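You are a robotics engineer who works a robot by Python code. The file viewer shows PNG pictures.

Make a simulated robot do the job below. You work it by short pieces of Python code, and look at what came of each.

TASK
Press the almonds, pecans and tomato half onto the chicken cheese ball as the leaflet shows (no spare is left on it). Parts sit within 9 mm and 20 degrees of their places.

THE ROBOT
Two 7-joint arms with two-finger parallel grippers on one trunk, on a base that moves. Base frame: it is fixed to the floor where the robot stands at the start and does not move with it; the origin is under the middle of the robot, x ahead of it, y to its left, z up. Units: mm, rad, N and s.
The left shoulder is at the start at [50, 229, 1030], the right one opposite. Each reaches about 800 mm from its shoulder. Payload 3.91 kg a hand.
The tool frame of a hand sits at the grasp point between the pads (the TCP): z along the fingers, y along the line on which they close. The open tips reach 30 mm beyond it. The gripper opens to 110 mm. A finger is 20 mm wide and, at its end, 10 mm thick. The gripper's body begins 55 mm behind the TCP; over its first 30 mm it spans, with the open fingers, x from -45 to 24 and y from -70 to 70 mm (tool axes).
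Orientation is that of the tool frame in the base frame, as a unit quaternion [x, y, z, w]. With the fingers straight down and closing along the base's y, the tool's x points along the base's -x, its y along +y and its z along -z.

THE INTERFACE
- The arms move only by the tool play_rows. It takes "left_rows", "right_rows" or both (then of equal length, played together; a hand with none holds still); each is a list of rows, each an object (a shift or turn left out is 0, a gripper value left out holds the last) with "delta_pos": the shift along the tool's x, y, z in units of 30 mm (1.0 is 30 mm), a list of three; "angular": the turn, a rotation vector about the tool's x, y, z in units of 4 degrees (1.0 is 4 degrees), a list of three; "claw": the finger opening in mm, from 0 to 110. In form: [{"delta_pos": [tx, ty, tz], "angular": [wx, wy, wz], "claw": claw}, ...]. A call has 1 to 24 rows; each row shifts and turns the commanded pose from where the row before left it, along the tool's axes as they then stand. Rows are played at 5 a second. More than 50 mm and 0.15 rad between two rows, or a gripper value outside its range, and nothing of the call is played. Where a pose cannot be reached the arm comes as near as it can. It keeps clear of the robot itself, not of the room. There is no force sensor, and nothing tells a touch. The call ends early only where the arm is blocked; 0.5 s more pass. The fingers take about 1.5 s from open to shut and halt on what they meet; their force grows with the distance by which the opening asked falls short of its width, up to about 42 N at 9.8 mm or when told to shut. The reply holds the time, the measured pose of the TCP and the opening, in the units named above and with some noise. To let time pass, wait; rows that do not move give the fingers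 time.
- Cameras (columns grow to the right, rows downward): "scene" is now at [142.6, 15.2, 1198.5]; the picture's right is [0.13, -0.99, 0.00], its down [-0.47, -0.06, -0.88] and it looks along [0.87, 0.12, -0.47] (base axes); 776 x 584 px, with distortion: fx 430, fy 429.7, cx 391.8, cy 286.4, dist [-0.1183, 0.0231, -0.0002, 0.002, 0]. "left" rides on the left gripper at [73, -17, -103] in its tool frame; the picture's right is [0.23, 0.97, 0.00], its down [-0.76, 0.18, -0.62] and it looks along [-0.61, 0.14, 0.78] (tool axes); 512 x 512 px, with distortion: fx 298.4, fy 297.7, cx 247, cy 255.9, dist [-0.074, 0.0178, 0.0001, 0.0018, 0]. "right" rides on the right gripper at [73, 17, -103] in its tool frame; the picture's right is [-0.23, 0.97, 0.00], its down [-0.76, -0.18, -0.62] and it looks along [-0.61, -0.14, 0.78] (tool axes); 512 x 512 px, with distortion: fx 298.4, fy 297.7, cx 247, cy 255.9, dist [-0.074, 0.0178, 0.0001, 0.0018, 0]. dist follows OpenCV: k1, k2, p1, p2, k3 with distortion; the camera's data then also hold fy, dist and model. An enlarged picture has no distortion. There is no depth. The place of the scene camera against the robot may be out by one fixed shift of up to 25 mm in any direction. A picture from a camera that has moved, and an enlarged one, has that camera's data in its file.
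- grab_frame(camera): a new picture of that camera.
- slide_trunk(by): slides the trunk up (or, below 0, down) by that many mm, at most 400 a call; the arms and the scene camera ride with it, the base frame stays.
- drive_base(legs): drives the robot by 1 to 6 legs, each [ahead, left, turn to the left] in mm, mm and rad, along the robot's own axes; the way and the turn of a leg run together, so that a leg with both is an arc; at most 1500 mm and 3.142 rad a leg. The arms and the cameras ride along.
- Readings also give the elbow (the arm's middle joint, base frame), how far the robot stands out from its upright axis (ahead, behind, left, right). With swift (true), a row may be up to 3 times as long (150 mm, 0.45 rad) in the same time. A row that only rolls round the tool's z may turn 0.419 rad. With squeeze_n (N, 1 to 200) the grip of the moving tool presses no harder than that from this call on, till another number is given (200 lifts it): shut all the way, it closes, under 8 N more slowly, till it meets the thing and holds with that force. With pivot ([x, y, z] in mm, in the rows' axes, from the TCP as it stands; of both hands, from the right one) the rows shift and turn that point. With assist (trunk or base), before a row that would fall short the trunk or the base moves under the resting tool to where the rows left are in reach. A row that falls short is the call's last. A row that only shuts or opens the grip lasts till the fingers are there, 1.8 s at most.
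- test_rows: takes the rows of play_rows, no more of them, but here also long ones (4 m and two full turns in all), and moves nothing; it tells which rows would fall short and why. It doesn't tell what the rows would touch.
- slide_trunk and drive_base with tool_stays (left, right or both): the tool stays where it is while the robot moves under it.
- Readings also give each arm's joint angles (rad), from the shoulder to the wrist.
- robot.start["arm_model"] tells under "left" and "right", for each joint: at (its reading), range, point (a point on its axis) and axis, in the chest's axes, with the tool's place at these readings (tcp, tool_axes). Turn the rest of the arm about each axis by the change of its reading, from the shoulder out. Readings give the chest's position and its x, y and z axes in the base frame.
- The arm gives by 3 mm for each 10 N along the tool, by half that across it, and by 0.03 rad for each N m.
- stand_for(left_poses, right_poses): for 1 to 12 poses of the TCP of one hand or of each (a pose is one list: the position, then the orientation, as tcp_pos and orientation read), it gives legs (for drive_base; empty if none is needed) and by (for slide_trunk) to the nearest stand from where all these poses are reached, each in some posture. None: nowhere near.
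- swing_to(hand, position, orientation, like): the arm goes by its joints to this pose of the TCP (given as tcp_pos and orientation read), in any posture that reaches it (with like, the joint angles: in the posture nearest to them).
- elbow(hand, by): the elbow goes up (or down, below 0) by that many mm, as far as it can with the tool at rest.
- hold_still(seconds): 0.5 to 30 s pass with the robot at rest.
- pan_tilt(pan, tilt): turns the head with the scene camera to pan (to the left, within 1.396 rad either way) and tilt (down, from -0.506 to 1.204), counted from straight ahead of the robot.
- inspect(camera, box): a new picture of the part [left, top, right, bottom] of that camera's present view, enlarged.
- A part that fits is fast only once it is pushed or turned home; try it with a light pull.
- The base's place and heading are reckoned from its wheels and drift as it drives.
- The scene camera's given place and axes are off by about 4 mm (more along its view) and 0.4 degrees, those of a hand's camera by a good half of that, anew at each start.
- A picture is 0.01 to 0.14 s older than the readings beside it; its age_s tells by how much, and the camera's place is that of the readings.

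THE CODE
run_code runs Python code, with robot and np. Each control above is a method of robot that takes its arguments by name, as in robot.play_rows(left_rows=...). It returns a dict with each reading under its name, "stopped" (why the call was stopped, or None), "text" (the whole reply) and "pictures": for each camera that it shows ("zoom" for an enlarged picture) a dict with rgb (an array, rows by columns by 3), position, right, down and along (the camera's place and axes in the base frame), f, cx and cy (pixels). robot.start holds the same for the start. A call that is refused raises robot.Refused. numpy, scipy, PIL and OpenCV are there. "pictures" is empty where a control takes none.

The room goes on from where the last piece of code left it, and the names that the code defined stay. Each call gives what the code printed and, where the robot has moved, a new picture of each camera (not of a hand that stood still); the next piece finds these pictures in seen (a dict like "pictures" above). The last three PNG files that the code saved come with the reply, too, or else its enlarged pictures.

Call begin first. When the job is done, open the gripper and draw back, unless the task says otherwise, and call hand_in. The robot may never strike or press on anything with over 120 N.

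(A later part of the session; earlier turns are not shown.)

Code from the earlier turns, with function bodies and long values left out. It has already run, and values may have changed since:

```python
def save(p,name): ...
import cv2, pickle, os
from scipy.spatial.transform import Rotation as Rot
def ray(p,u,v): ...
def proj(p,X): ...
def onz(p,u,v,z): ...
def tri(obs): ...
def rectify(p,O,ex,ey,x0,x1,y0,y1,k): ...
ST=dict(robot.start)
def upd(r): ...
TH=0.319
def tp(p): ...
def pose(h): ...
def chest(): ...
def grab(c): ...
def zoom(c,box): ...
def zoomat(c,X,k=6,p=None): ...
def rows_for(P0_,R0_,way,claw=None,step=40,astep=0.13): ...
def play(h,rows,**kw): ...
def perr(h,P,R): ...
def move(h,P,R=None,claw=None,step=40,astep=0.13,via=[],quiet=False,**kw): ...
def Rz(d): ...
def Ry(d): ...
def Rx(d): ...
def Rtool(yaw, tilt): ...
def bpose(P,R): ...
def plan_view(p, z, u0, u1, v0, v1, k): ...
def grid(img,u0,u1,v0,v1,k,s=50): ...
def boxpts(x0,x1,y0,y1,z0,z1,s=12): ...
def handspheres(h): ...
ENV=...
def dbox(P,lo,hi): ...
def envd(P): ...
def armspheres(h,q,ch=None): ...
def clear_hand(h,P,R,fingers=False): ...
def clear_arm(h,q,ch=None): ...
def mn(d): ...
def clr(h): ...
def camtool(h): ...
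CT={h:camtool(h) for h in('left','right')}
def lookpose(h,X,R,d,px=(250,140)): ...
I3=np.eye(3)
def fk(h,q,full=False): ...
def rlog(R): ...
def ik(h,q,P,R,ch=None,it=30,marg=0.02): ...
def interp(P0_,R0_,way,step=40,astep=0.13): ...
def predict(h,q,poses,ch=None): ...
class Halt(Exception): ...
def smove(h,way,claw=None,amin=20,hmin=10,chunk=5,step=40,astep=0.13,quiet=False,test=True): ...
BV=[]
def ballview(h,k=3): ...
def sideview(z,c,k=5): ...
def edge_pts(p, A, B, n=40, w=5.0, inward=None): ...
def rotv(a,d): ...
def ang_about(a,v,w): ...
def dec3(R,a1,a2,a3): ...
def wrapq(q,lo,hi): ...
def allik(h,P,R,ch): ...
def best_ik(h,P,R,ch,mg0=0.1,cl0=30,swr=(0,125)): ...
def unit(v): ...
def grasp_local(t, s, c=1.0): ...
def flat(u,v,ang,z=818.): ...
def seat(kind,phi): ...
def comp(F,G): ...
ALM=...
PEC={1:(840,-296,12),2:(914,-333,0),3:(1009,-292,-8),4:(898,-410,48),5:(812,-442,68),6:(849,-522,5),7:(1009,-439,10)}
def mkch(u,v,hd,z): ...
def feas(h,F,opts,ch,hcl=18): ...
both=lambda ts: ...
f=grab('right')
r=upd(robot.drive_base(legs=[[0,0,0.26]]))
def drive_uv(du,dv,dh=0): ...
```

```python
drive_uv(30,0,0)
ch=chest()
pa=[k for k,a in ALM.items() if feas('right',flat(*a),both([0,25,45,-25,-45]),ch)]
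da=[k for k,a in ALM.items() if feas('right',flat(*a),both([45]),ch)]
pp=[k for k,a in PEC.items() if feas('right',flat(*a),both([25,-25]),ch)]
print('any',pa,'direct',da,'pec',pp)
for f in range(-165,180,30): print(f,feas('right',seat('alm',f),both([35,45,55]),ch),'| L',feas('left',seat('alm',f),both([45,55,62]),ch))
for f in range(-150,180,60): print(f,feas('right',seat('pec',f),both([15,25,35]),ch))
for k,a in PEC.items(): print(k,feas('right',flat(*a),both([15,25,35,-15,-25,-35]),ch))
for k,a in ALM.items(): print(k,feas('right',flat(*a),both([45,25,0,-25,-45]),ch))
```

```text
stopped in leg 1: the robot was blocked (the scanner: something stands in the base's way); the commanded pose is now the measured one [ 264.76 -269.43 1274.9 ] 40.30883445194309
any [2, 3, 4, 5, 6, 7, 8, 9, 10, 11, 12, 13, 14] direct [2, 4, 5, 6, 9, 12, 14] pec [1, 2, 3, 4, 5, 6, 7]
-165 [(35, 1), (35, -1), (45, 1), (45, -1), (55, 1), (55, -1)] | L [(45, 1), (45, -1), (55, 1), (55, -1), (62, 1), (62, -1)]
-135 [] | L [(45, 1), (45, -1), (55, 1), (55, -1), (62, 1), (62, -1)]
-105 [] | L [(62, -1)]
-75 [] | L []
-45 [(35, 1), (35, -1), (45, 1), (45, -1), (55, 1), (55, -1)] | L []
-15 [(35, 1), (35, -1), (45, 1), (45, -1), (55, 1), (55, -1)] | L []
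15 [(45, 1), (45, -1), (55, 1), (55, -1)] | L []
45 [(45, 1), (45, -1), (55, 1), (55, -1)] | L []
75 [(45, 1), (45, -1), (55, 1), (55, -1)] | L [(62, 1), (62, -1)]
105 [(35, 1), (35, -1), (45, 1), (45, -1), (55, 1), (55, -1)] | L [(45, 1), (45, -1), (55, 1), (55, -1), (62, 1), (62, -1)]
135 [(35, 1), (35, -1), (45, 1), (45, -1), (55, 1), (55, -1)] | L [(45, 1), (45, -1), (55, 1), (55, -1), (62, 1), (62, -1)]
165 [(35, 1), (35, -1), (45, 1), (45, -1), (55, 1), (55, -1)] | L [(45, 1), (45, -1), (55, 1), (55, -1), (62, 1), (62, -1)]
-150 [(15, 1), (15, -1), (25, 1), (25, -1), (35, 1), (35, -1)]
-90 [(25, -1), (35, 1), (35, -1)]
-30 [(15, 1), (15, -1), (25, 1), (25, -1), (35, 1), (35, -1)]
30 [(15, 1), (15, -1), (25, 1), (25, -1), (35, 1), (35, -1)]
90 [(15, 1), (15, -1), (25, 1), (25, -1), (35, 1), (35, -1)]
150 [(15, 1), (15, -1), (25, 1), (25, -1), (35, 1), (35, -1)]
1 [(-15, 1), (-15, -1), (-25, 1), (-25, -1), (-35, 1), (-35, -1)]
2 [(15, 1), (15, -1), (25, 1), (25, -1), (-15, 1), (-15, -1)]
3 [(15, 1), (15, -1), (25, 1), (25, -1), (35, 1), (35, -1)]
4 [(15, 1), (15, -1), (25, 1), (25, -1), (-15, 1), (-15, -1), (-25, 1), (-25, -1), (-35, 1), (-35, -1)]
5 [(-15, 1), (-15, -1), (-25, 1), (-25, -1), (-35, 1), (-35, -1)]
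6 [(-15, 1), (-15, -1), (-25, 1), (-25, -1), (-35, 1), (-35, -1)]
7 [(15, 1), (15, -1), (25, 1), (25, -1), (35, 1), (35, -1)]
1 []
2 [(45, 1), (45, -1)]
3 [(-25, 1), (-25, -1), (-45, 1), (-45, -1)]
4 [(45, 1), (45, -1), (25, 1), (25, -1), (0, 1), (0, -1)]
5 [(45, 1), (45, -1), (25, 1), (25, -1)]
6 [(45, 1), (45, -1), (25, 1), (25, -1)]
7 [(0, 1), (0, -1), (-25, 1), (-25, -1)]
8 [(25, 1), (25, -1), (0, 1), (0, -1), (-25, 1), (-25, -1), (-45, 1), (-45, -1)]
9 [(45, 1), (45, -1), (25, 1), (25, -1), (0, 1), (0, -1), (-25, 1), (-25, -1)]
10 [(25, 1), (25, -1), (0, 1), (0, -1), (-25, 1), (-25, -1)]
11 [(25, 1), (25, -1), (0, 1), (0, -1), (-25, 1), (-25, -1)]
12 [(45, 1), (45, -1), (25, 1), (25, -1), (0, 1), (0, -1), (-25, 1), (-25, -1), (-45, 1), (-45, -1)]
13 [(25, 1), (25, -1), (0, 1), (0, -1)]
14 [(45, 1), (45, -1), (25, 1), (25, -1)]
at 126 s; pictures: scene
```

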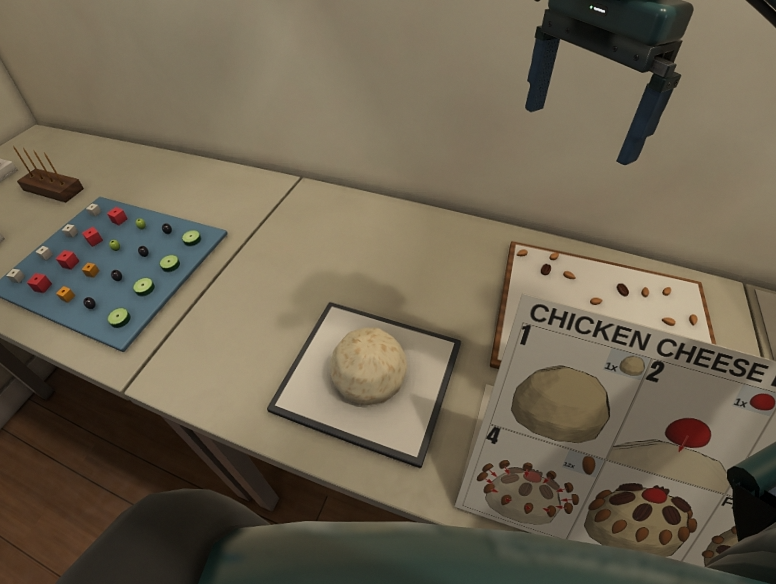

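```python
CMD={h:pose(h) for h in('left','right')}
def blend(h,g=0.3):
    P,R=CMD[h];p,r=pose(h);CMD[h]=(P+g*(p-P),Rot.from_rotvec(g*rlog(r@R.T)).as_matrix()@R)
def resync(h): CMD[h]=pose(h)
def go(h,poses,claw=None,learn=True,settle=0,**kw):
    P,R=CMD[h];rows=rows_for(P,R,poses,claw,step=49,astep=0.148)+[{} for _ in range(settle)]
    res=play(h,rows,**kw)
    if res['stopped']: resync(h);raise Halt(res['stopped'])
    CMD[h]=(np.array(poses[-1][0],float),poses[-1][1])
    e,a=perr(h,*CMD[h])
    if learn:
        if np.linalg.norm(e)>6 or np.linalg.norm(a)>2: raise Halt(f'off aim {e} {a} {res["text"][-200:]}')
        blend(h)
    return e,a
def yt(R):
    y=R[:,1];yaw=np.degrees(np.arctan2(y[1],y[0]))-90;z=Rz(-yaw)@R[:,2]
    return yaw,np.degrees(np.arctan2(z[0],-z[2]))
def lin(keys,step=40,astep=7.5):
    out=[]
    for (P0_,y0,t0_),(P1_,y1,t1) in zip(keys[:-1],keys[1:]):
        P0_=np.array(P0_,float);P1_=np.array(P1_,float)
        n=int(max(1,np.ceil(np.linalg.norm(P1_-P0_)/step),np.ceil(np.hypot(y1-y0,t1-t0_)/astep)))
        out+=[(P0_+(P1_-P0_)*k/n,Rtool(y0+(y1-y0)*k/n,t0_+(t1-t0_)*k/n)) for k in range(1,n+1)]
    return out
def rtest(h,poses):
    P,R=CMD[h];k=int(np.ceil(len(poses)/23));sub=poses[::-1][::k][::-1]
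    return robot.test_rows(**{h+'_rows':rows_for(P,R,sub,step=1e4,astep=10)})['text']
def run_path(h,poses,claw=None,amin=22,hmin=10,chunk=4,test=True):
    wh=min((mn(clear_hand(h,*p)) for p in poses),key=lambda a:a[1])
    if wh[1]<hmin: raise Halt(f'hand clearance {wh}')
    if test:
        t=rtest(h,poses)
        if 'every row' not in t: raise Halt(t)
    i=0;lo=1e9;tries=0
    while i<len(poses):
        q=ST[h+'_joint angles']
        n=24 if predict(h,q,poses[i:i+24])[0][1]>110 else (10 if predict(h,q,poses[i:i+10])[0][1]>70 else chunk)
        seg=poses[i:i+n];wa=predict(h,q,seg)[0]
        if wa[1]<amin+12 and tries<3 and wa[0] in('leaf','gus'):
            e0=ST[h+'_elbow'][2];upd(robot.elbow(hand=h,by=40));tries+=1
            if ST[h+'_elbow'][2]<e0+5: tries=3
            continue
        if wa[1]<amin: raise Halt(f'arm clearance {wa} at row {i}/{len(poses)}; now {clr(h)}')
        go(h,seg,claw);tries=0 if tries<3 else tries
        lo=min(lo,mn(clear_arm(h,ST[h+'_joint angles']))[1]);i+=n
    return lo
HUB={'right':np.array([820,-130,1020.]),'left':np.array([600,80,1050.])}
def plan_transit(h,P,R,zs=1000,verbose=False):
    P0_,R0_=CMD[h];y0,t0_=yt(R0_);y1,t1=yt(R);P=np.array(P,float);dy=(y1-y0+180)%360-180;cands=[]
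    for d in sorted([dy,dy-360,dy+360],key=abs):
        if abs(d)>345: continue
        y=y0+d;up=lambda X:np.array([X[0],X[1],max(X[2],zs)]);H=HUB[h]
        opts=[[(P0_,y0,t0_),(P,y,t1)]] if min(P0_[2],P[2])>=900 else []
        opts+=[[(P0_,y0,t0_),(up(P0_),y0,t0_),(up(P),y,t1),(P,y,t1)],
              [(P0_,y0,t0_),(up(P0_),y0,t0_*0.5),(H,y0+d/2,0),(up(P),y,t1*0.5),(P,y,t1)],
              [(P0_,y0,t0_),(up(P0_),y0,t0_),(H,y0,0),(H,y,0),(up(P),y,t1),(P,y,t1)]]
        for keys in opts:
            poses=lin(keys);wa,wh,we,qs=predict(h,ST[h+'_joint angles'],poses)
            whf=min(mn(clear_hand(h,*p,True))[1] for p in poses)
            lim=min(25,mn(clear_hand(h,P,R,True))[1]-1,mn(clear_hand(h,P0_,R0_,True))[1]-1)
            if verbose: print(round(d),len(keys),wa,whf,round(we,3))
            if we<0.02 and whf>=lim and wa[1]>-15:
                t=rtest(h,poses)
                if 'every row' in t: return poses
                if verbose: print(t[:200])
    raise Halt('no transit')
def transit(h,P,R,claw=None,quiet=True,**kw):
    lo=run_path(h,plan_transit(h,P,R,**kw),claw,test=False)
    if not quiet: print('at',CMD[h][0],np.round(yt(CMD[h][1])),'q',ST[h+'_joint angles'],'minarm',lo)
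CAL=[]
def calview(h):
    go(h,[CMD[h]],settle=1)
    f=grab(h);CAL.append(dict(h=h,f=f,meas=pose(h),cmd=CMD[h],q=list(ST[h+'_joint angles']),ch=chest()))
    return f
ENV['leafO'][1]=-236
for X,yaw,tilt,d in [((920,-400,818),-30,-5,330),((920,-400,818),-90,-10,330),((900,-330,818),-150,-10,280),((900,-300,818),-200,-20,250),((685,-65,816),-200,-10,330),((685,-65,816),-140,-5,300),((685,-65,816),-90,-17,280),((685,-65,816),-30,-17,300),((685,-65,816),20,0,300),((685,-65,816),40,-30,280)]:
    R=Rtool(yaw,tilt);P=lookpose('right',X,R,d)
    try: transit('right',P,R,quiet=False);calview('right')
    except Halt as e: print('HALT',X,yaw,e)
save(np.vstack([np.hstack([CAL[min(i+j,len(CAL)-1)]['f']['rgb'][:320] for i in range(4)]) for j in(0,4)]),'a.png')
```

```text
at [ 916.8  -396.72 1031.49] [-30.  -5.] q [1.211, 1.395, -1.314, 1.454, -1.536, 1.491, -1.869] minarm 118.8
at [ 921.32 -414.1  1030.47] [-90. -10.] q [1.136, 1.499, -1.285, 1.494, -1.45, 1.312, -0.902] minarm 127.3
at [ 881.84 -338.59  981.02] [-150.  -10.] q [1.11, 1.4, -1.398, 1.763, -1.808, 1.161, 0.588] minarm 109.7
at [ 857.93 -281.28  944.95] [-200.  -20.] q [1.028, 1.15, -1.393, 1.815, -2.215, 1.384, 1.815] minarm 66.1
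at [ 671.56  -60.9  1028.53] [-200.  -10.] q [1.279, 0.48, -1.408, 1.784, -1.946, 1.772, 2.311] minarm 71.2
at [ 683.4   -66.66 1000.12] [-140.   -5.] q [1.285, 0.602, -1.494, 1.812, -1.904, 1.511, 1.213] minarm 74.4
at [ 683.44 -105.12  975.4 ] [-90. -17.] q [1.218, 0.869, -1.557, 2.012, -1.981, 1.152, 0.318] minarm 48.1
at [719.5  -85.   995.46] [-30. -17.] q [1.328, 0.749, -1.534, 1.635, -1.491, 1.307, -1.073] minarm 68.9
at [671.68 -70.47 999.17] [20.  0.] q [1.429, 0.579, -1.667, 1.78, -1.728, 1.424, -1.574] minarm 92.0
at [743.38 -18.75 962.36] [ 40. -30.] q [1.333, 0.063, -1.639, 0.503, -1.382, 1.796, -2.681] minarm 64.9
at 155 s; pictures: scene, right
```

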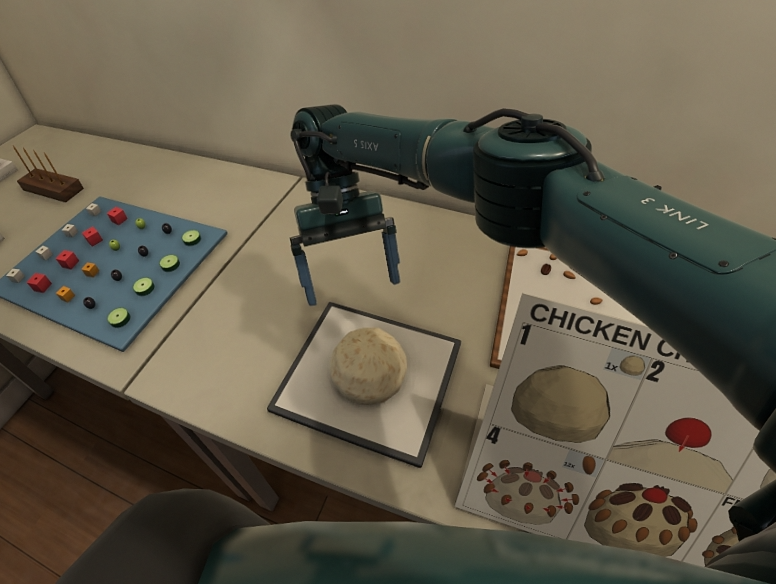

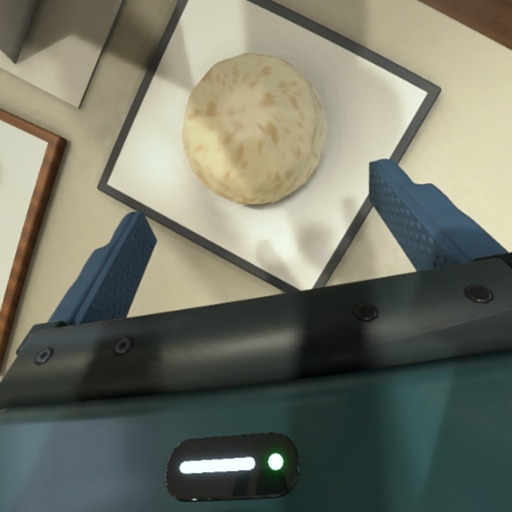

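```python
from scipy.optimize import least_squares
RECT={'tray':np.array([682,-62,816,0,200,219.]),'board':np.array([932,-413.5,818,3.4,280,359.])}
def rect_edges(r):
    c=r[:3];R=Rz(r[3]);a,b=r[4]/2,r[5]/2;K=[c+R@np.array([x,y,0]) for x,y in[(a,b),(-a,b),(-a,-b),(a,-b)]]
    return [(K[i],K[(i+1)%4],unit(c-(K[i]+K[(i+1)%4])/2)) for i in range(4)]
def campic(f,h,P,R,ct=None):
    c,M=ct or CT[h];q=dict(f);q['position']=P+R@c;A=R@M;q['right'],q['down'],q['along']=A.T;return q
def undist(f,uv):
    if f.get('dist') is None: xy=(uv-[f['cx'],f['cy']])/f['f']
    else:
        K=np.array([[f['f'],0,f['cx']],[0,f.get('fy',f['f']),f['cy']],[0,0,1.]])
        xy=cv2.undistortPointsIter(uv.reshape(-1,1,2).astype(float),K,np.array(f['dist'],float),None,None,(3,50,1e-9))[:,0]
    return np.c_[xy,np.ones(len(xy))]
def get_edges(f,w=6,names=('tray','board')):
    out=[]
    for n in names:
        for i,(A,B,inw) in enumerate(rect_edges(RECT[n])):
            uv=edge_pts(f,A,B,n=50,w=w,inward=inw)
            if len(uv)<8: continue
            xy=undist(f,uv);best=None;rs=np.random.RandomState(0)
            for _ in range(60):
                a,b=rs.choice(len(xy),2,replace=False);l=np.cross(xy[a],xy[b]);l/=np.hypot(l[0],l[1]);inl=np.abs(xy@l)*f['f']<0.35
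                if best is None or inl.sum()>best.sum():best=inl
            if best.sum()>=8: out.append((n,i,xy[best]))
    return out
def edge_res(E,C,A,rects,f=298.):
    res=[]
    for n,i,xy in E:
        a,b,_=rects[n][i];l=A.T@np.cross(a-C,b-C);l/=np.hypot(l[0],l[1]);res.append(xy@l*f)
    return res
def meanpose(c):
    (p1,r1),(p2,r2)=c['meas'],c['cmd'];return (p1+p2)/2,Rot.from_rotvec(rlog(r1@r2.T)/2).as_matrix()@r2
def nomct(h):
    sy=1 if h=='right' else -1
    Ms=[c['meas'][1].T@np.stack([c['f']['right'],c['f']['down'],c['f']['along']],1) for c in CAL if c['h']==h]
    cs=[c['meas'][1].T@(c['f']['position']-c['meas'][0]) for c in CAL if c['h']==h]
    print('cam nominal',np.mean(cs,0),np.std(cs,0));return np.mean(cs,0),Rot.from_matrix(Ms).mean().as_matrix()
CT0={'right':nomct('right')};CT['right']=CT0['right']
def bundle(h,cal,sp=0.6,sr=0.12,free_rect=True):
    N=len(cal);c0,M0=CT0[h];r0=np.r_[RECT['tray'],RECT['board']];base=[meanpose(c) for c in cal]
    def unpack(x):
        ct=(c0+x[:3],Rot.from_rotvec(np.radians(x[3:6])).as_matrix()@M0);r=r0+x[6:18]
        ps=[(base[k][0]+x[18+6*k:21+6*k],Rot.from_rotvec(np.radians(x[21+6*k:24+6*k])).as_matrix()@base[k][1]) for k in range(N)]
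        return ct,{'tray':r[:6],'board':r[6:]},ps
    def fun(x):
        ct,rc,ps=unpack(x);re={n:rect_edges(v) for n,v in rc.items()};out=[]
        for c,(P,R) in zip(cal,ps): out+=[r/0.4 for r in edge_res(c['E'],P+R@ct[0],R@ct[1],re)]
        pri=np.r_[x[:3]/4,x[3:6]/0.6,x[6:18]/(50 if free_rect else 0.01),(x[18:].reshape(N,6)/np.r_[[sp]*3,[sr]*3]).ravel()]
        return np.r_[np.concatenate(out),pri]
    s=least_squares(fun,np.zeros(18+6*N),loss='soft_l1',f_scale=2.);x=s.x;ct,rc,ps=unpack(x)
    sd=np.sqrt(np.diag(np.linalg.inv(s.jac.T@s.jac)))
    print('cam',x[:6],'sd',sd[:6]);print(rc,'sd',sd[6:18]);print(x[18:].reshape(N,6))
    re={n:rect_edges(v) for n,v in rc.items()}
    print('rms',[round(float(np.sqrt(np.mean(np.concatenate(edge_res(c['E'],P+R@ct[0],R@ct[1],re))**2))),2) for c,(P,R) in zip(cal,ps)])
    return ct,rc,ps
for c in CAL: c['E']=get_edges(campic(c['f'],'right',*meanpose(c)),w=9)
print([[(n[0],i,len(x)) for n,i,x in c['E']] for c in CAL][:3])
ct,rc,ps=bundle('right',CAL)
```

```text
cam nominal [  72.63   17.63 -102.8 ] [0.9  0.66 0.74]
[[('b', 0, 25), ('b', 1, 32), ('b', 2, 38), ('b', 3, 40)], [('b', 1, 50), ('b', 2, 30), ('b', 3, 23)], [('t', 2, 8), ('b', 1, 34)]]
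cam [-3.36 -3.85  2.16  0.16  0.22 -0.42] sd [0.58 0.44 1.73 0.08 0.07 0.26]
{'tray': array([685.19, -65.15, 813.51,   0.88, 198.43, 218.31]), 'board': array([ 930.28, -417.27,  812.59,    4.  ,  280.38,  360.85])} sd [0.35 0.4  1.63 0.27 0.86 0.96 0.54 0.73 1.77 0.27 0.98 1.28]
[[-0.05 -0.16  0.07 -0.02 -0.02  0.01]
 [ 0.36  0.97 -0.01  0.11 -0.07 -0.03]
 [-0.08 -1.25 -0.46 -0.31 -0.1   0.12]
 [-0.25 -0.02  0.1   0.02  0.03  0.05]
 [-0.23 -0.   -0.1   0.01  0.04 -0.05]
 [ 0.02  0.83 -0.54  0.09 -0.    0.01]
 [-0.35 -0.06  0.54  0.    0.08 -0.01]
 [ 0.15 -0.57  0.31 -0.09  0.05 -0.02]
 [ 0.3   0.72 -0.64  0.03 -0.08 -0.  ]
 [ 0.12 -0.46  0.75 -0.06  0.01 -0.01]]
rms [0.07, 0.08, 1.64, 0.04, 0.05, 0.05, 0.08, 0.06, 0.09, 0.07]
at 155 s; pictures: none, as the robot has not moved
```

```python
CT['right']=ct;RECT.update(rc)
for X,yaw,tilt,d in [((685,-65,816),-130,25,330),((685,-65,816),-200,20,300),((685,-65,816),-310,25,320),((900,-300,816),-60,25,330),((900,-330,816),-130,25,330),((900,-330,816),60,20,330),((900,-300,816),120,-45,250),((900,-300,816),-80,-45,250)]:
    R=Rtool(yaw,tilt);P=lookpose('right',X,R,d)
    try: transit('right',P,R,quiet=False);calview('right')
    except Halt as e: print('HALT',X,yaw,e)
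for c in CAL: c['E']=get_edges(campic(c['f'],'right',*meanpose(c)),w=4.5)
ct,rc,ps=bundle('right',CAL)
```

```text
HALT (685, -65, 816) -130 no transit
at [759.38 -95.49 985.22] [-200.   20.] q [1.335, 0.73, -1.574, 1.428, -1.368, 1.335, 1.686] minarm 69.9
at [ 612.06 -143.96  991.87] [50. 25.] q [1.682, 0.677, -2.175, 2.395, -2.386, 1.204, -1.367] minarm 87.3
at [ 847.93 -198.73  999.6 ] [-60.  25.] q [1.773, 0.684, -2.206, 1.545, -1.635, 1.44, -0.545] minarm 127.2
HALT (900, -330, 816) -130 no transit
at [ 846.43 -412.01 1008.52] [60. 20.] q [1.838, 1.819, -2.075, 1.948, -1.649, 1.023, 2.929] minarm 98.3
at [ 851.25 -218.05  915.92] [-240.  -45.] q [1.464, 0.503, -2.19, 1.312, -1.881, 1.593, 2.695] minarm 52.7
at [ 916.97 -393.47  916.19] [-80. -45.] q [1.382, 1.309, -2.201, 1.061, -0.164, 1.002, -2.054] minarm 37.5
cam [-2.71 -4.18  0.02  0.08  0.2  -0.06] sd [0.25 0.24 0.52 0.04 0.04 0.06]
{'tray': array([685.13, -65.35, 812.67,   0.52, 200.54, 220.62]), 'board': array([ 929.59, -418.27,  814.83,    3.66,  280.17,  360.45])} sd [0.24 0.25 0.51 0.06 0.26 0.29 0.32 0.35 0.5  0.06 0.39 0.53]
[[ 0.07 -0.77 -0.21 -0.06 -0.01  0.01]
 [ 0.34  0.17 -0.16  0.04 -0.05  0.  ]
 [ 0.16  0.28  0.15 -0.03 -0.05  0.03]
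 [-0.28 -0.25  0.06 -0.03  0.01  0.07]
 [-0.23 -0.2   0.09 -0.03  0.06 -0.08]
 [-0.78  0.31 -0.59  0.09  0.07 -0.01]
 [ 0.08 -0.36  0.34  0.05  0.02  0.03]
 [ 0.34 -0.33  0.36 -0.05  0.04 -0.02]
 [ 0.04  0.91 -0.64  0.04 -0.03  0.05]
 [-0.17 -0.21  0.64 -0.02  0.04 -0.03]
 [ 0.22  0.18 -0.22 -0.   -0.01  0.15]
 [ 0.49 -0.27  0.18 -0.01  0.01 -0.05]
 [ 0.06  0.52  0.03 -0.06 -0.08 -0.11]
 [-0.27 -0.12  0.03 -0.03 -0.09  0.02]
 [-0.03 -0.13  0.31  0.03 -0.03 -0.05]
 [-0.11  0.38 -0.42  0.04 -0.03 -0.07]]
rms [0.07, 0.09, 0.1, 0.04, 0.07, 0.06, 0.1, 0.06, 0.09, 0.06, 0.09, 0.11, 0.13, 0.09, 0.07, 0.09]
at 198 s; pictures: scene, right
```

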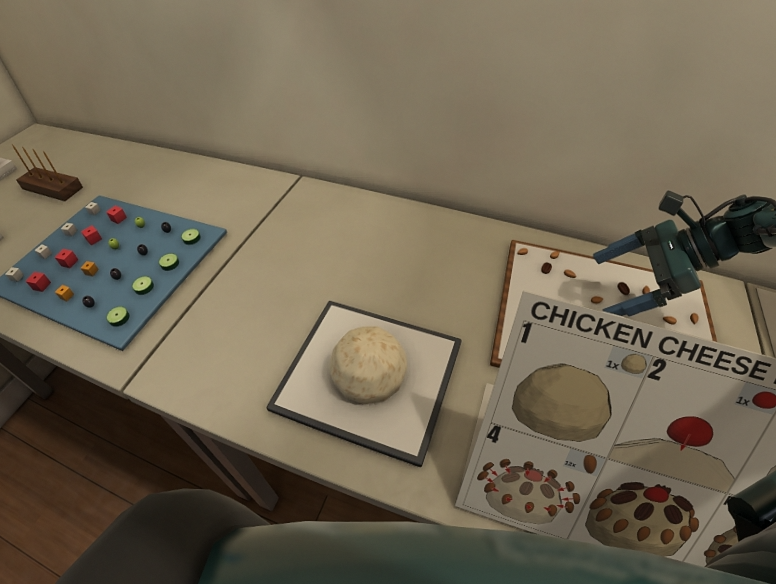

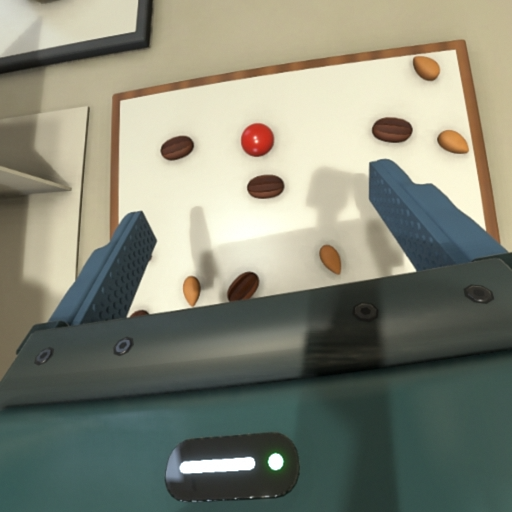

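```python
CT['right']=ct;RECT.update(rc)
for c,p_ in zip(CAL,ps): c['cam']=campic(c['f'],'right',*p_)
def pnp(f,sp=0.7,sr=0.15,w=4.5,names=('tray','board'),it=1):
    q=dict(f)
    for _ in range(it):
        E=get_edges(q,w=w,names=names)
        if not E: return q,np.zeros(6),0
        C0=f['position'];A0=np.stack([f['right'],f['down'],f['along']],1);re={n:rect_edges(v) for n,v in RECT.items()}
        def fun(x):
            A=Rot.from_rotvec(np.radians(x[3:])).as_matrix()@A0
            return np.r_[np.concatenate(edge_res(E,C0+x[:3],A,re))/0.4,x[:3]/sp,x[3:]/sr]
        s=least_squares(fun,np.zeros(6),loss='cauchy',f_scale=2.);x=s.x
        q=dict(f);q['position']=C0+x[:3];q['right'],q['down'],q['along']=(Rot.from_rotvec(np.radians(x[3:])).as_matrix()@A0).T
        w=min(w,4.5)
    return q,x,len(E)
def samecam(z,f):
    q=dict(z)
    for k in('position','right','down','along'): q[k]=f[k]
    return q
BC=np.r_[RECT['tray'][:3]]
ims=[]
for i in (8,9,10,4):
    q,x,n=pnp(BV[i][1],sp=4,sr=0.3,w=9,names=('tray',),it=3);print(i,x,n)
    ims.append(sideview(samecam(BV[i][2],q),BC))
save(np.vstack([np.hstack(ims[:2]),np.hstack(ims[2:])]),'a.png')
go('right',[CMD['right']],claw=24)
z=campic(zoom('right',[170,110,340,280]),'right',np.zeros(3),I3);img=cv2.resize(z['rgb'],None,fx=2,fy=2,interpolation=cv2.INTER_CUBIC);o=ST['right_opening']/2;print(o)
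for sy in(1,-1):
    K=np.array([[10,sy*o,0],[10,sy*o,30],[-10,sy*o,30],[-10,sy*o,0],[-10,sy*o,30],[-10,sy*(o+10),30],[10,sy*(o+10),30],[10,sy*o,30],[10,sy*(o+10),30],[10,sy*(o+10),0]],float)
    cv2.polylines(img,[np.round((proj(z,K)*2+0.5)*16).astype(np.int32)],False,(255,255,0),1,cv2.LINE_AA,4)
save(img,'b.png')
```

```text
8 [-4.17 -1.56 -1.14  0.1  -0.09  0.12] 3
9 [-4.7  -1.7  -0.84  0.15 -0.25  0.27] 3
10 [-4.68 -4.25 -0.73  0.17 -0.23  0.26] 3
4 [-5.79 -2.6   2.47  0.17  0.08  0.2 ] 3
12.2
at 199 s; pictures: scene, right, a.png, b.png
```

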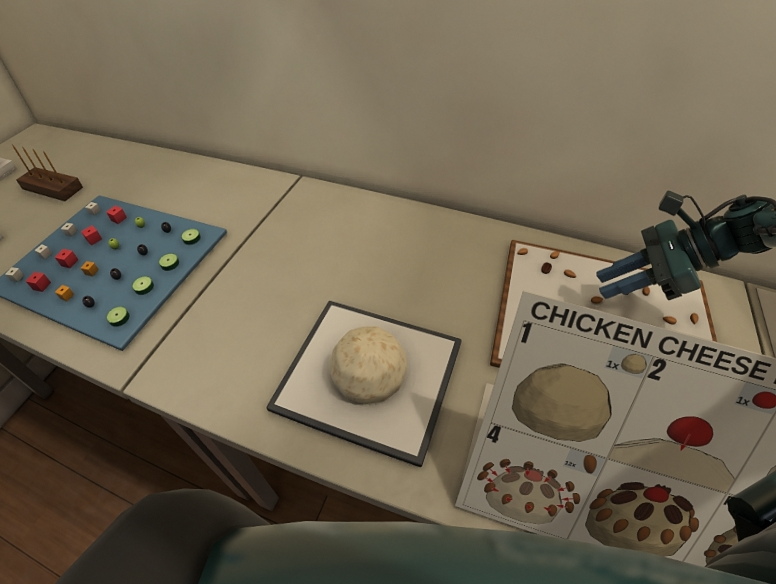

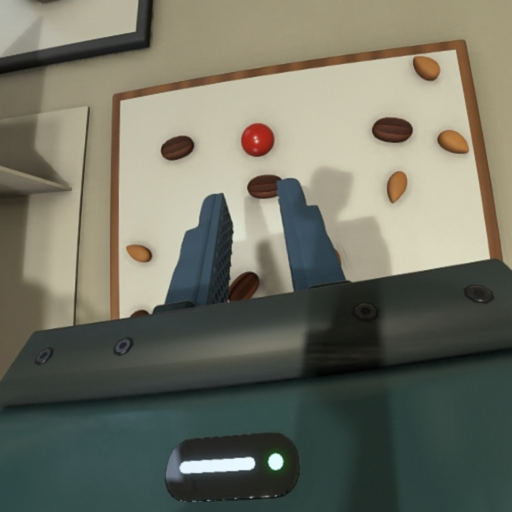

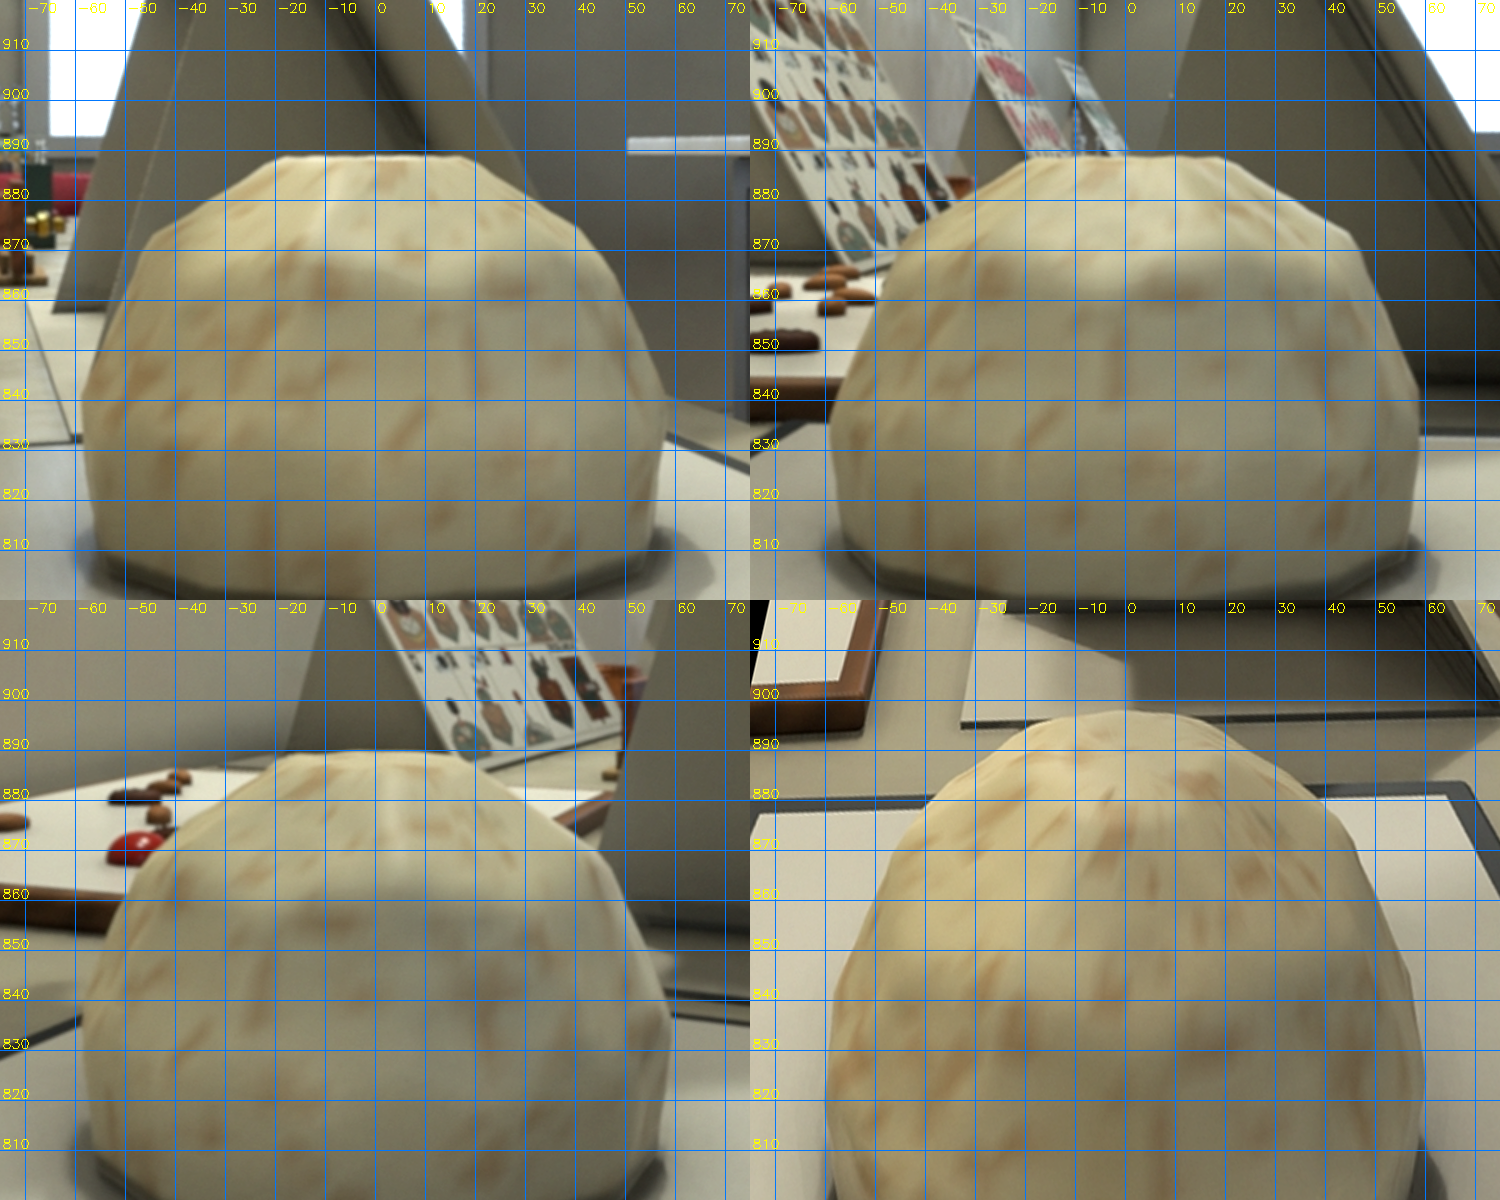

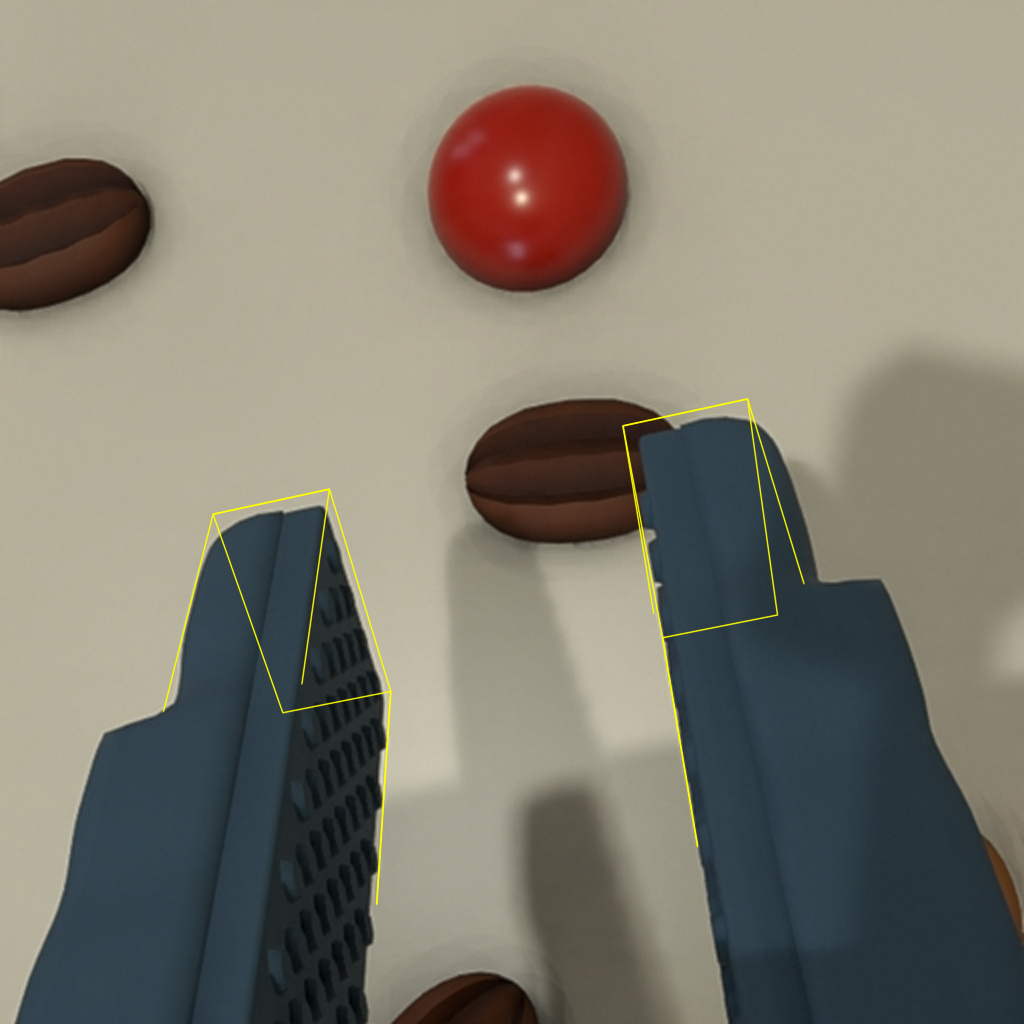

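```python
def handcam(h,usepnp=True):
    f=grab(h);P,R=meanpose(dict(meas=pose(h),cmd=CMD[h]));f=campic(f,h,P,R)
    x=np.zeros(6)
    if usepnp: f,x,n=pnp(f,sp=0.6,sr=0.12)
    f['dx']=x;return f
def zoomon(h,f,X,size):
    d=np.linalg.norm(np.array(X)-f['position']);k=float(np.clip(512/(size*298/d),1,6))
    return samecam(zoomat(h,X,k=k,p=f),f)
def partmask(rgb,kind):
    a=rgb.astype(float)+1;r,g,b=a[...,0],a[...,1],a[...,2]
    if kind=='tom': m=(r/g>1.7)
    else: m=((r-g)/r>0.215)|((r<45)&(r>b*1.15)&(r>g*1.1))
    m=cv2.morphologyEx(m.astype(np.uint8),cv2.MORPH_OPEN,np.ones((3,3),np.uint8))
    return cv2.morphologyEx(m,cv2.MORPH_CLOSE,np.ones((5,5),np.uint8))
def blob(z,kind,X):
    m=partmask(z['rgb'],kind);cs,_=cv2.findContours(m,cv2.RETR_EXTERNAL,cv2.CHAIN_APPROX_NONE);u=proj(z,X)[0]
    sc=z['f']/np.linalg.norm(np.array(X)-z['position']);cs=[c for c in cs if cv2.contourArea(c)>25*sc*sc]
    if not cs: return None
    c=max(cs,key=lambda c:cv2.pointPolygonTest(c,(float(u[0]),float(u[1])),True));return c[:,0].astype(float)
ZB=RECT['board'][2];ENV['tz']=815.
VIEWS={}
def survey(X,yaw,tilt,d,items):
    R=Rtool(yaw,tilt);P=lookpose('right',X,R,d,px=(250,105));transit('right',P,R,claw=110);go('right',[CMD['right']],settle=1)
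    f=handcam('right');print('pnp',f['dx'])
    for kind,k,(u,v,_) in items:
        X=np.array([u-1,v-4,ZB+4]);px=proj(f,X)[0]
        if px[1]<18 or px[1]>285 or px[0]<18 or px[0]>494: continue
        z=zoomon('right',f,X,60);VIEWS.setdefault((kind,k),[]).append(z)
ITEMS=[('alm',k,a) for k,a in ALM.items()]+[('pec',k,a) for k,a in PEC.items()]+[('tom',1,(907,-294,0))]
survey((930,-420,815),-5,-10,330,ITEMS)
survey((930,-420,815),-170,-10,330,ITEMS)
def sheet(ims,n,s=256):
    ims=[cv2.resize(i,(s,s),interpolation=cv2.INTER_AREA) for i in ims]
    while len(ims)%n: ims.append(ims[0]*0)
    return np.vstack([np.hstack(ims[i:i+n]) for i in range(0,len(ims),n)])
ims=[]
for kind,k,(u,v,_) in ITEMS:
    for z in VIEWS.get((kind,k),[]):
        c=blob(z,kind,[u-1,v-4,ZB+4]);im=z['rgb'].copy()
        if c is not None: cv2.polylines(im,[c.astype(np.int32)],True,(0,255,0),2)
        cv2.putText(im,f'{kind}{k}',(5,50),0,2,(255,255,0),4);ims.append(im)
save(sheet(ims,9,150),'a.png')
```

```text
pnp [ 0.55 -0.35 -0.49 -0.09 -0.   -0.06]
pnp [ 0.54 -0.75  0.87 -0.03 -0.03 -0.  ]
at 209 s; pictures: scene, right, a.png
```

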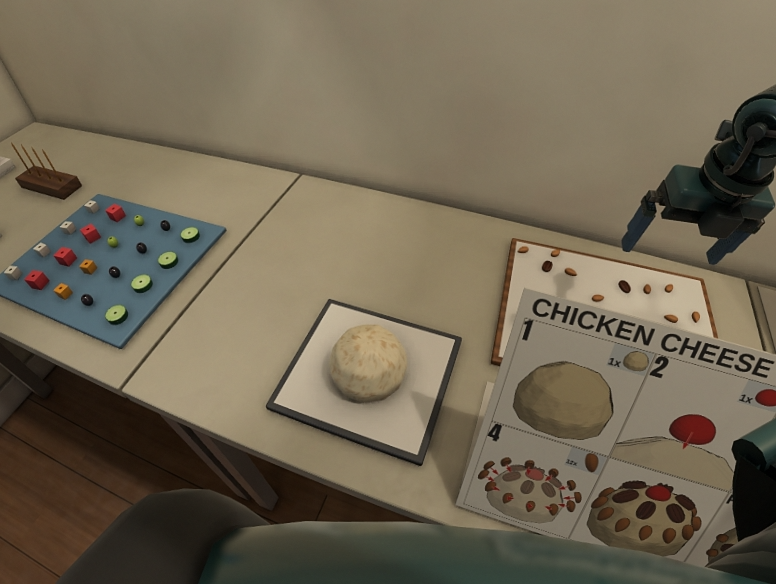

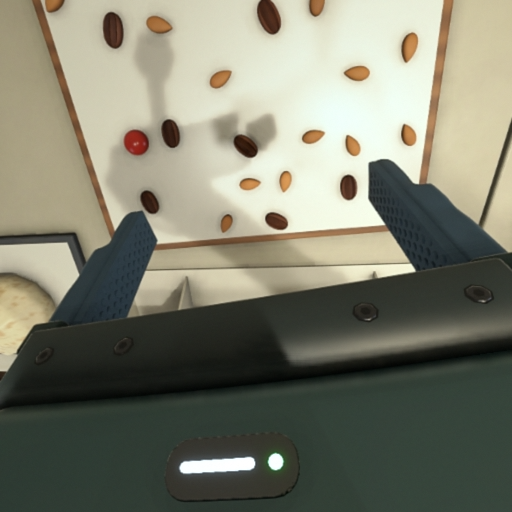

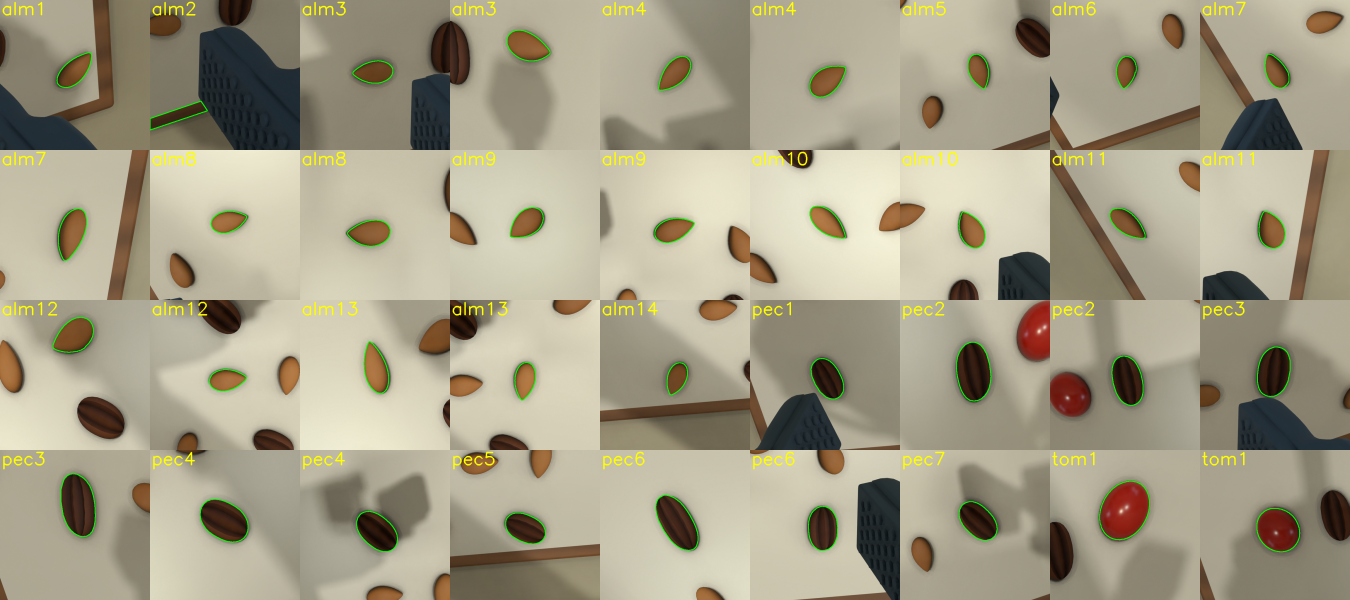

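```python
survey((950,-330,815),-35,38,330,ITEMS)
def shape_pts(kind,p):
    th=np.linspace(0,2*np.pi,64,endpoint=False)
    if kind=='alm':
        L,Wd,e,pw=p[:4];x=np.cos(th);y=np.sign(np.sin(th))*np.abs(np.sin(th))**(1+pw*(1+x)/2)*(1-e*x);y=y/np.abs(y).max();o=np.c_[x*L/2,y*Wd/2];H,h1,s1,s2=p[4:8]
    else:
        L,Wd=p[:2];n=p[2];o=np.c_[np.sign(np.cos(th))*np.abs(np.cos(th))**n*L/2,np.sign(np.sin(th))*np.abs(np.sin(th))**n*Wd/2];H,h1,s1,s2=p[4:8]
    rings=[(0,1),(h1*H,s1)]+[(H*(h1+(1-h1)*np.sin(a)),s1*np.cos(a)**s2) for a in np.radians([20,40,60,78])]
    return np.vstack([np.c_[o*s,np.full(64,z)] for z,s in rings]+[[[0,0,H]]])
SH={'alm':np.array([24,13.5,0.2,0.5,8,0.4,0.97,1.]),'pec':np.array([29,17,0.95,0,10,0.5,0.97,0.8]),'tom':np.array([26,26,1,0,15,0.1,1,1.])}
DIRS=np.c_[np.cos(np.linspace(0,2*np.pi,36,endpoint=False)),np.sin(np.linspace(0,2*np.pi,36,endpoint=False))]
def pz(z,X):
    X=X-z['position'];d=X@z['along'];return np.c_[X@z['right']/d*z['f']+z['cx'],X@z['down']/d*z['f']+z['cy']]
def supres(z,c,X):
    sc=z['f']/((X.mean(0)-z['position'])@z['along'])
    return ((pz(z,X)@DIRS.T).max(0)-((c@DIRS.T).max(0)+0.5))/sc
def fitflat(kind,obs,x0,zb,pts=None):
    pts=shape_pts(kind,SH[kind]) if pts is None else pts
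    def fun(x): X=pts@Rz(x[2]).T+[x[0],x[1],zb];return np.concatenate([supres(z,c,X) for z,c in obs]+[[(x[2]-x0[2])*1e-4]])
    s=least_squares(fun,np.array(x0,float),loss='soft_l1',f_scale=0.4,diff_step=None,x_scale=[1,1,5]);return s.x,np.sqrt(np.mean(s.fun**2))
OBS={};POS={}
for kind,k,(u,v,a) in ITEMS:
    obs=[]
    for z in VIEWS.get((kind,k),[]):
        c=blob(z,kind,[u-1,v-4,ZB+4])
        if c is None or c.min()<2 or c.max()>509: continue
        x,r=fitflat(kind,[(z,c)],(u-1,v-4,a),ZB)
        if r<1.2 and np.hypot(x[0]-u,x[1]-v)<14: obs.append((z,c))
    if obs: OBS[kind,k]=obs;POS[kind,k]=fitflat(kind,obs,(u-1,v-4,a),ZB)[0]
for kind in SH:
    keys=[k for k in OBS if k[0]==kind and len(OBS[k])>=2];p0=SH[kind].copy()
    def fun(x):
        pts=shape_pts(kind,x[:8]);out=[(x[:8]-p0)/np.array([5,5,.3,.5,5,.3,.05,.5])*0.3]
        for i,k in enumerate(keys):
            y=x[8+3*i:11+3*i];X=pts@Rz(y[2]).T+[y[0],y[1],ZB];out+=[supres(z,c,X) for z,c in OBS[k]]
        return np.concatenate(out)
    s=least_squares(fun,np.r_[p0,np.concatenate([POS[k] for k in keys])],loss='soft_l1',f_scale=0.4,max_nfev=30);SH[kind]=s.x[:8];print(kind,s.x[:8],np.sqrt(np.mean(s.fun**2)))
for k in OBS:
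    POS[k],r=fitflat(k[0],OBS[k],POS[k],ZB);print(k,len(OBS[k]),POS[k],round(r,2))
save(sheet([VIEWS[k][-1]['rgb'][106:406,106:406] for k in [('tom',1),('pec',2),('pec',3),('pec',1),('alm',1),('alm',3),('alm',4),('alm',2)]],4,380),'a.png')
```

```text
pnp [-0.17 -1.45 -0.08 -0.05 -0.05  0.04]
alm [22.53 12.27  0.25  0.52  9.54  0.4   1.06  1.09] 0.33100454632514403
pec [27.63 17.29  0.91  0.    8.74  0.42  1.04  0.41] 0.2861972588615269
tom [25.81 25.85  1.01  0.    8.87  0.05  1.    0.19] 0.3283310100929142
('alm', 1) 2 [1033.52 -245.18  131.09] 0.15
('alm', 3) 3 [1006.   -340.39 -104.72] 0.36
('alm', 4) 3 [ 958.63 -393.36  -62.63] 0.35
('alm', 5) 2 [1016.49 -482.26   -3.97] 0.28
('alm', 6) 2 [1034.39 -524.29  -29.82] 0.33
('alm', 7) 3 [ 977.4  -568.41  177.22] 0.4
('alm', 8) 3 [ 957.69 -522.42   86.47] 0.35
('alm', 9) 3 [ 901.57 -484.26  -75.84] 0.35
('alm', 10) 3 [ 891.39 -524.81   31.33] 0.31
('alm', 11) 2 [ 900.53 -581.22   28.99] 0.33
('alm', 12) 3 [ 853.97 -417.31  -85.52] 0.35
('alm', 13) 3 [ 854.95 -455.84  172.17] 0.31
('alm', 14) 2 [ 806.99 -387.12  155.96] 0.3
('pec', 1) 1 [ 836.72 -300.     16.27] 0.12
('pec', 2) 3 [ 910.62 -336.73    2.61] 0.28
('pec', 3) 3 [1005.36 -295.79  -11.22] 0.32
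('pec', 4) 3 [ 894.21 -414.31   48.36] 0.3
('pec', 5) 2 [ 808.43 -446.48   62.34] 0.28
('pec', 6) 3 [ 846.47 -525.69    9.55] 0.3
('pec', 7) 2 [1006.06 -440.25   27.64] 0.18
('tom', 1) 3 [ 903.74 -297.45   -0.23] 0.33
at 215 s; pictures: scene, right, a.png
```

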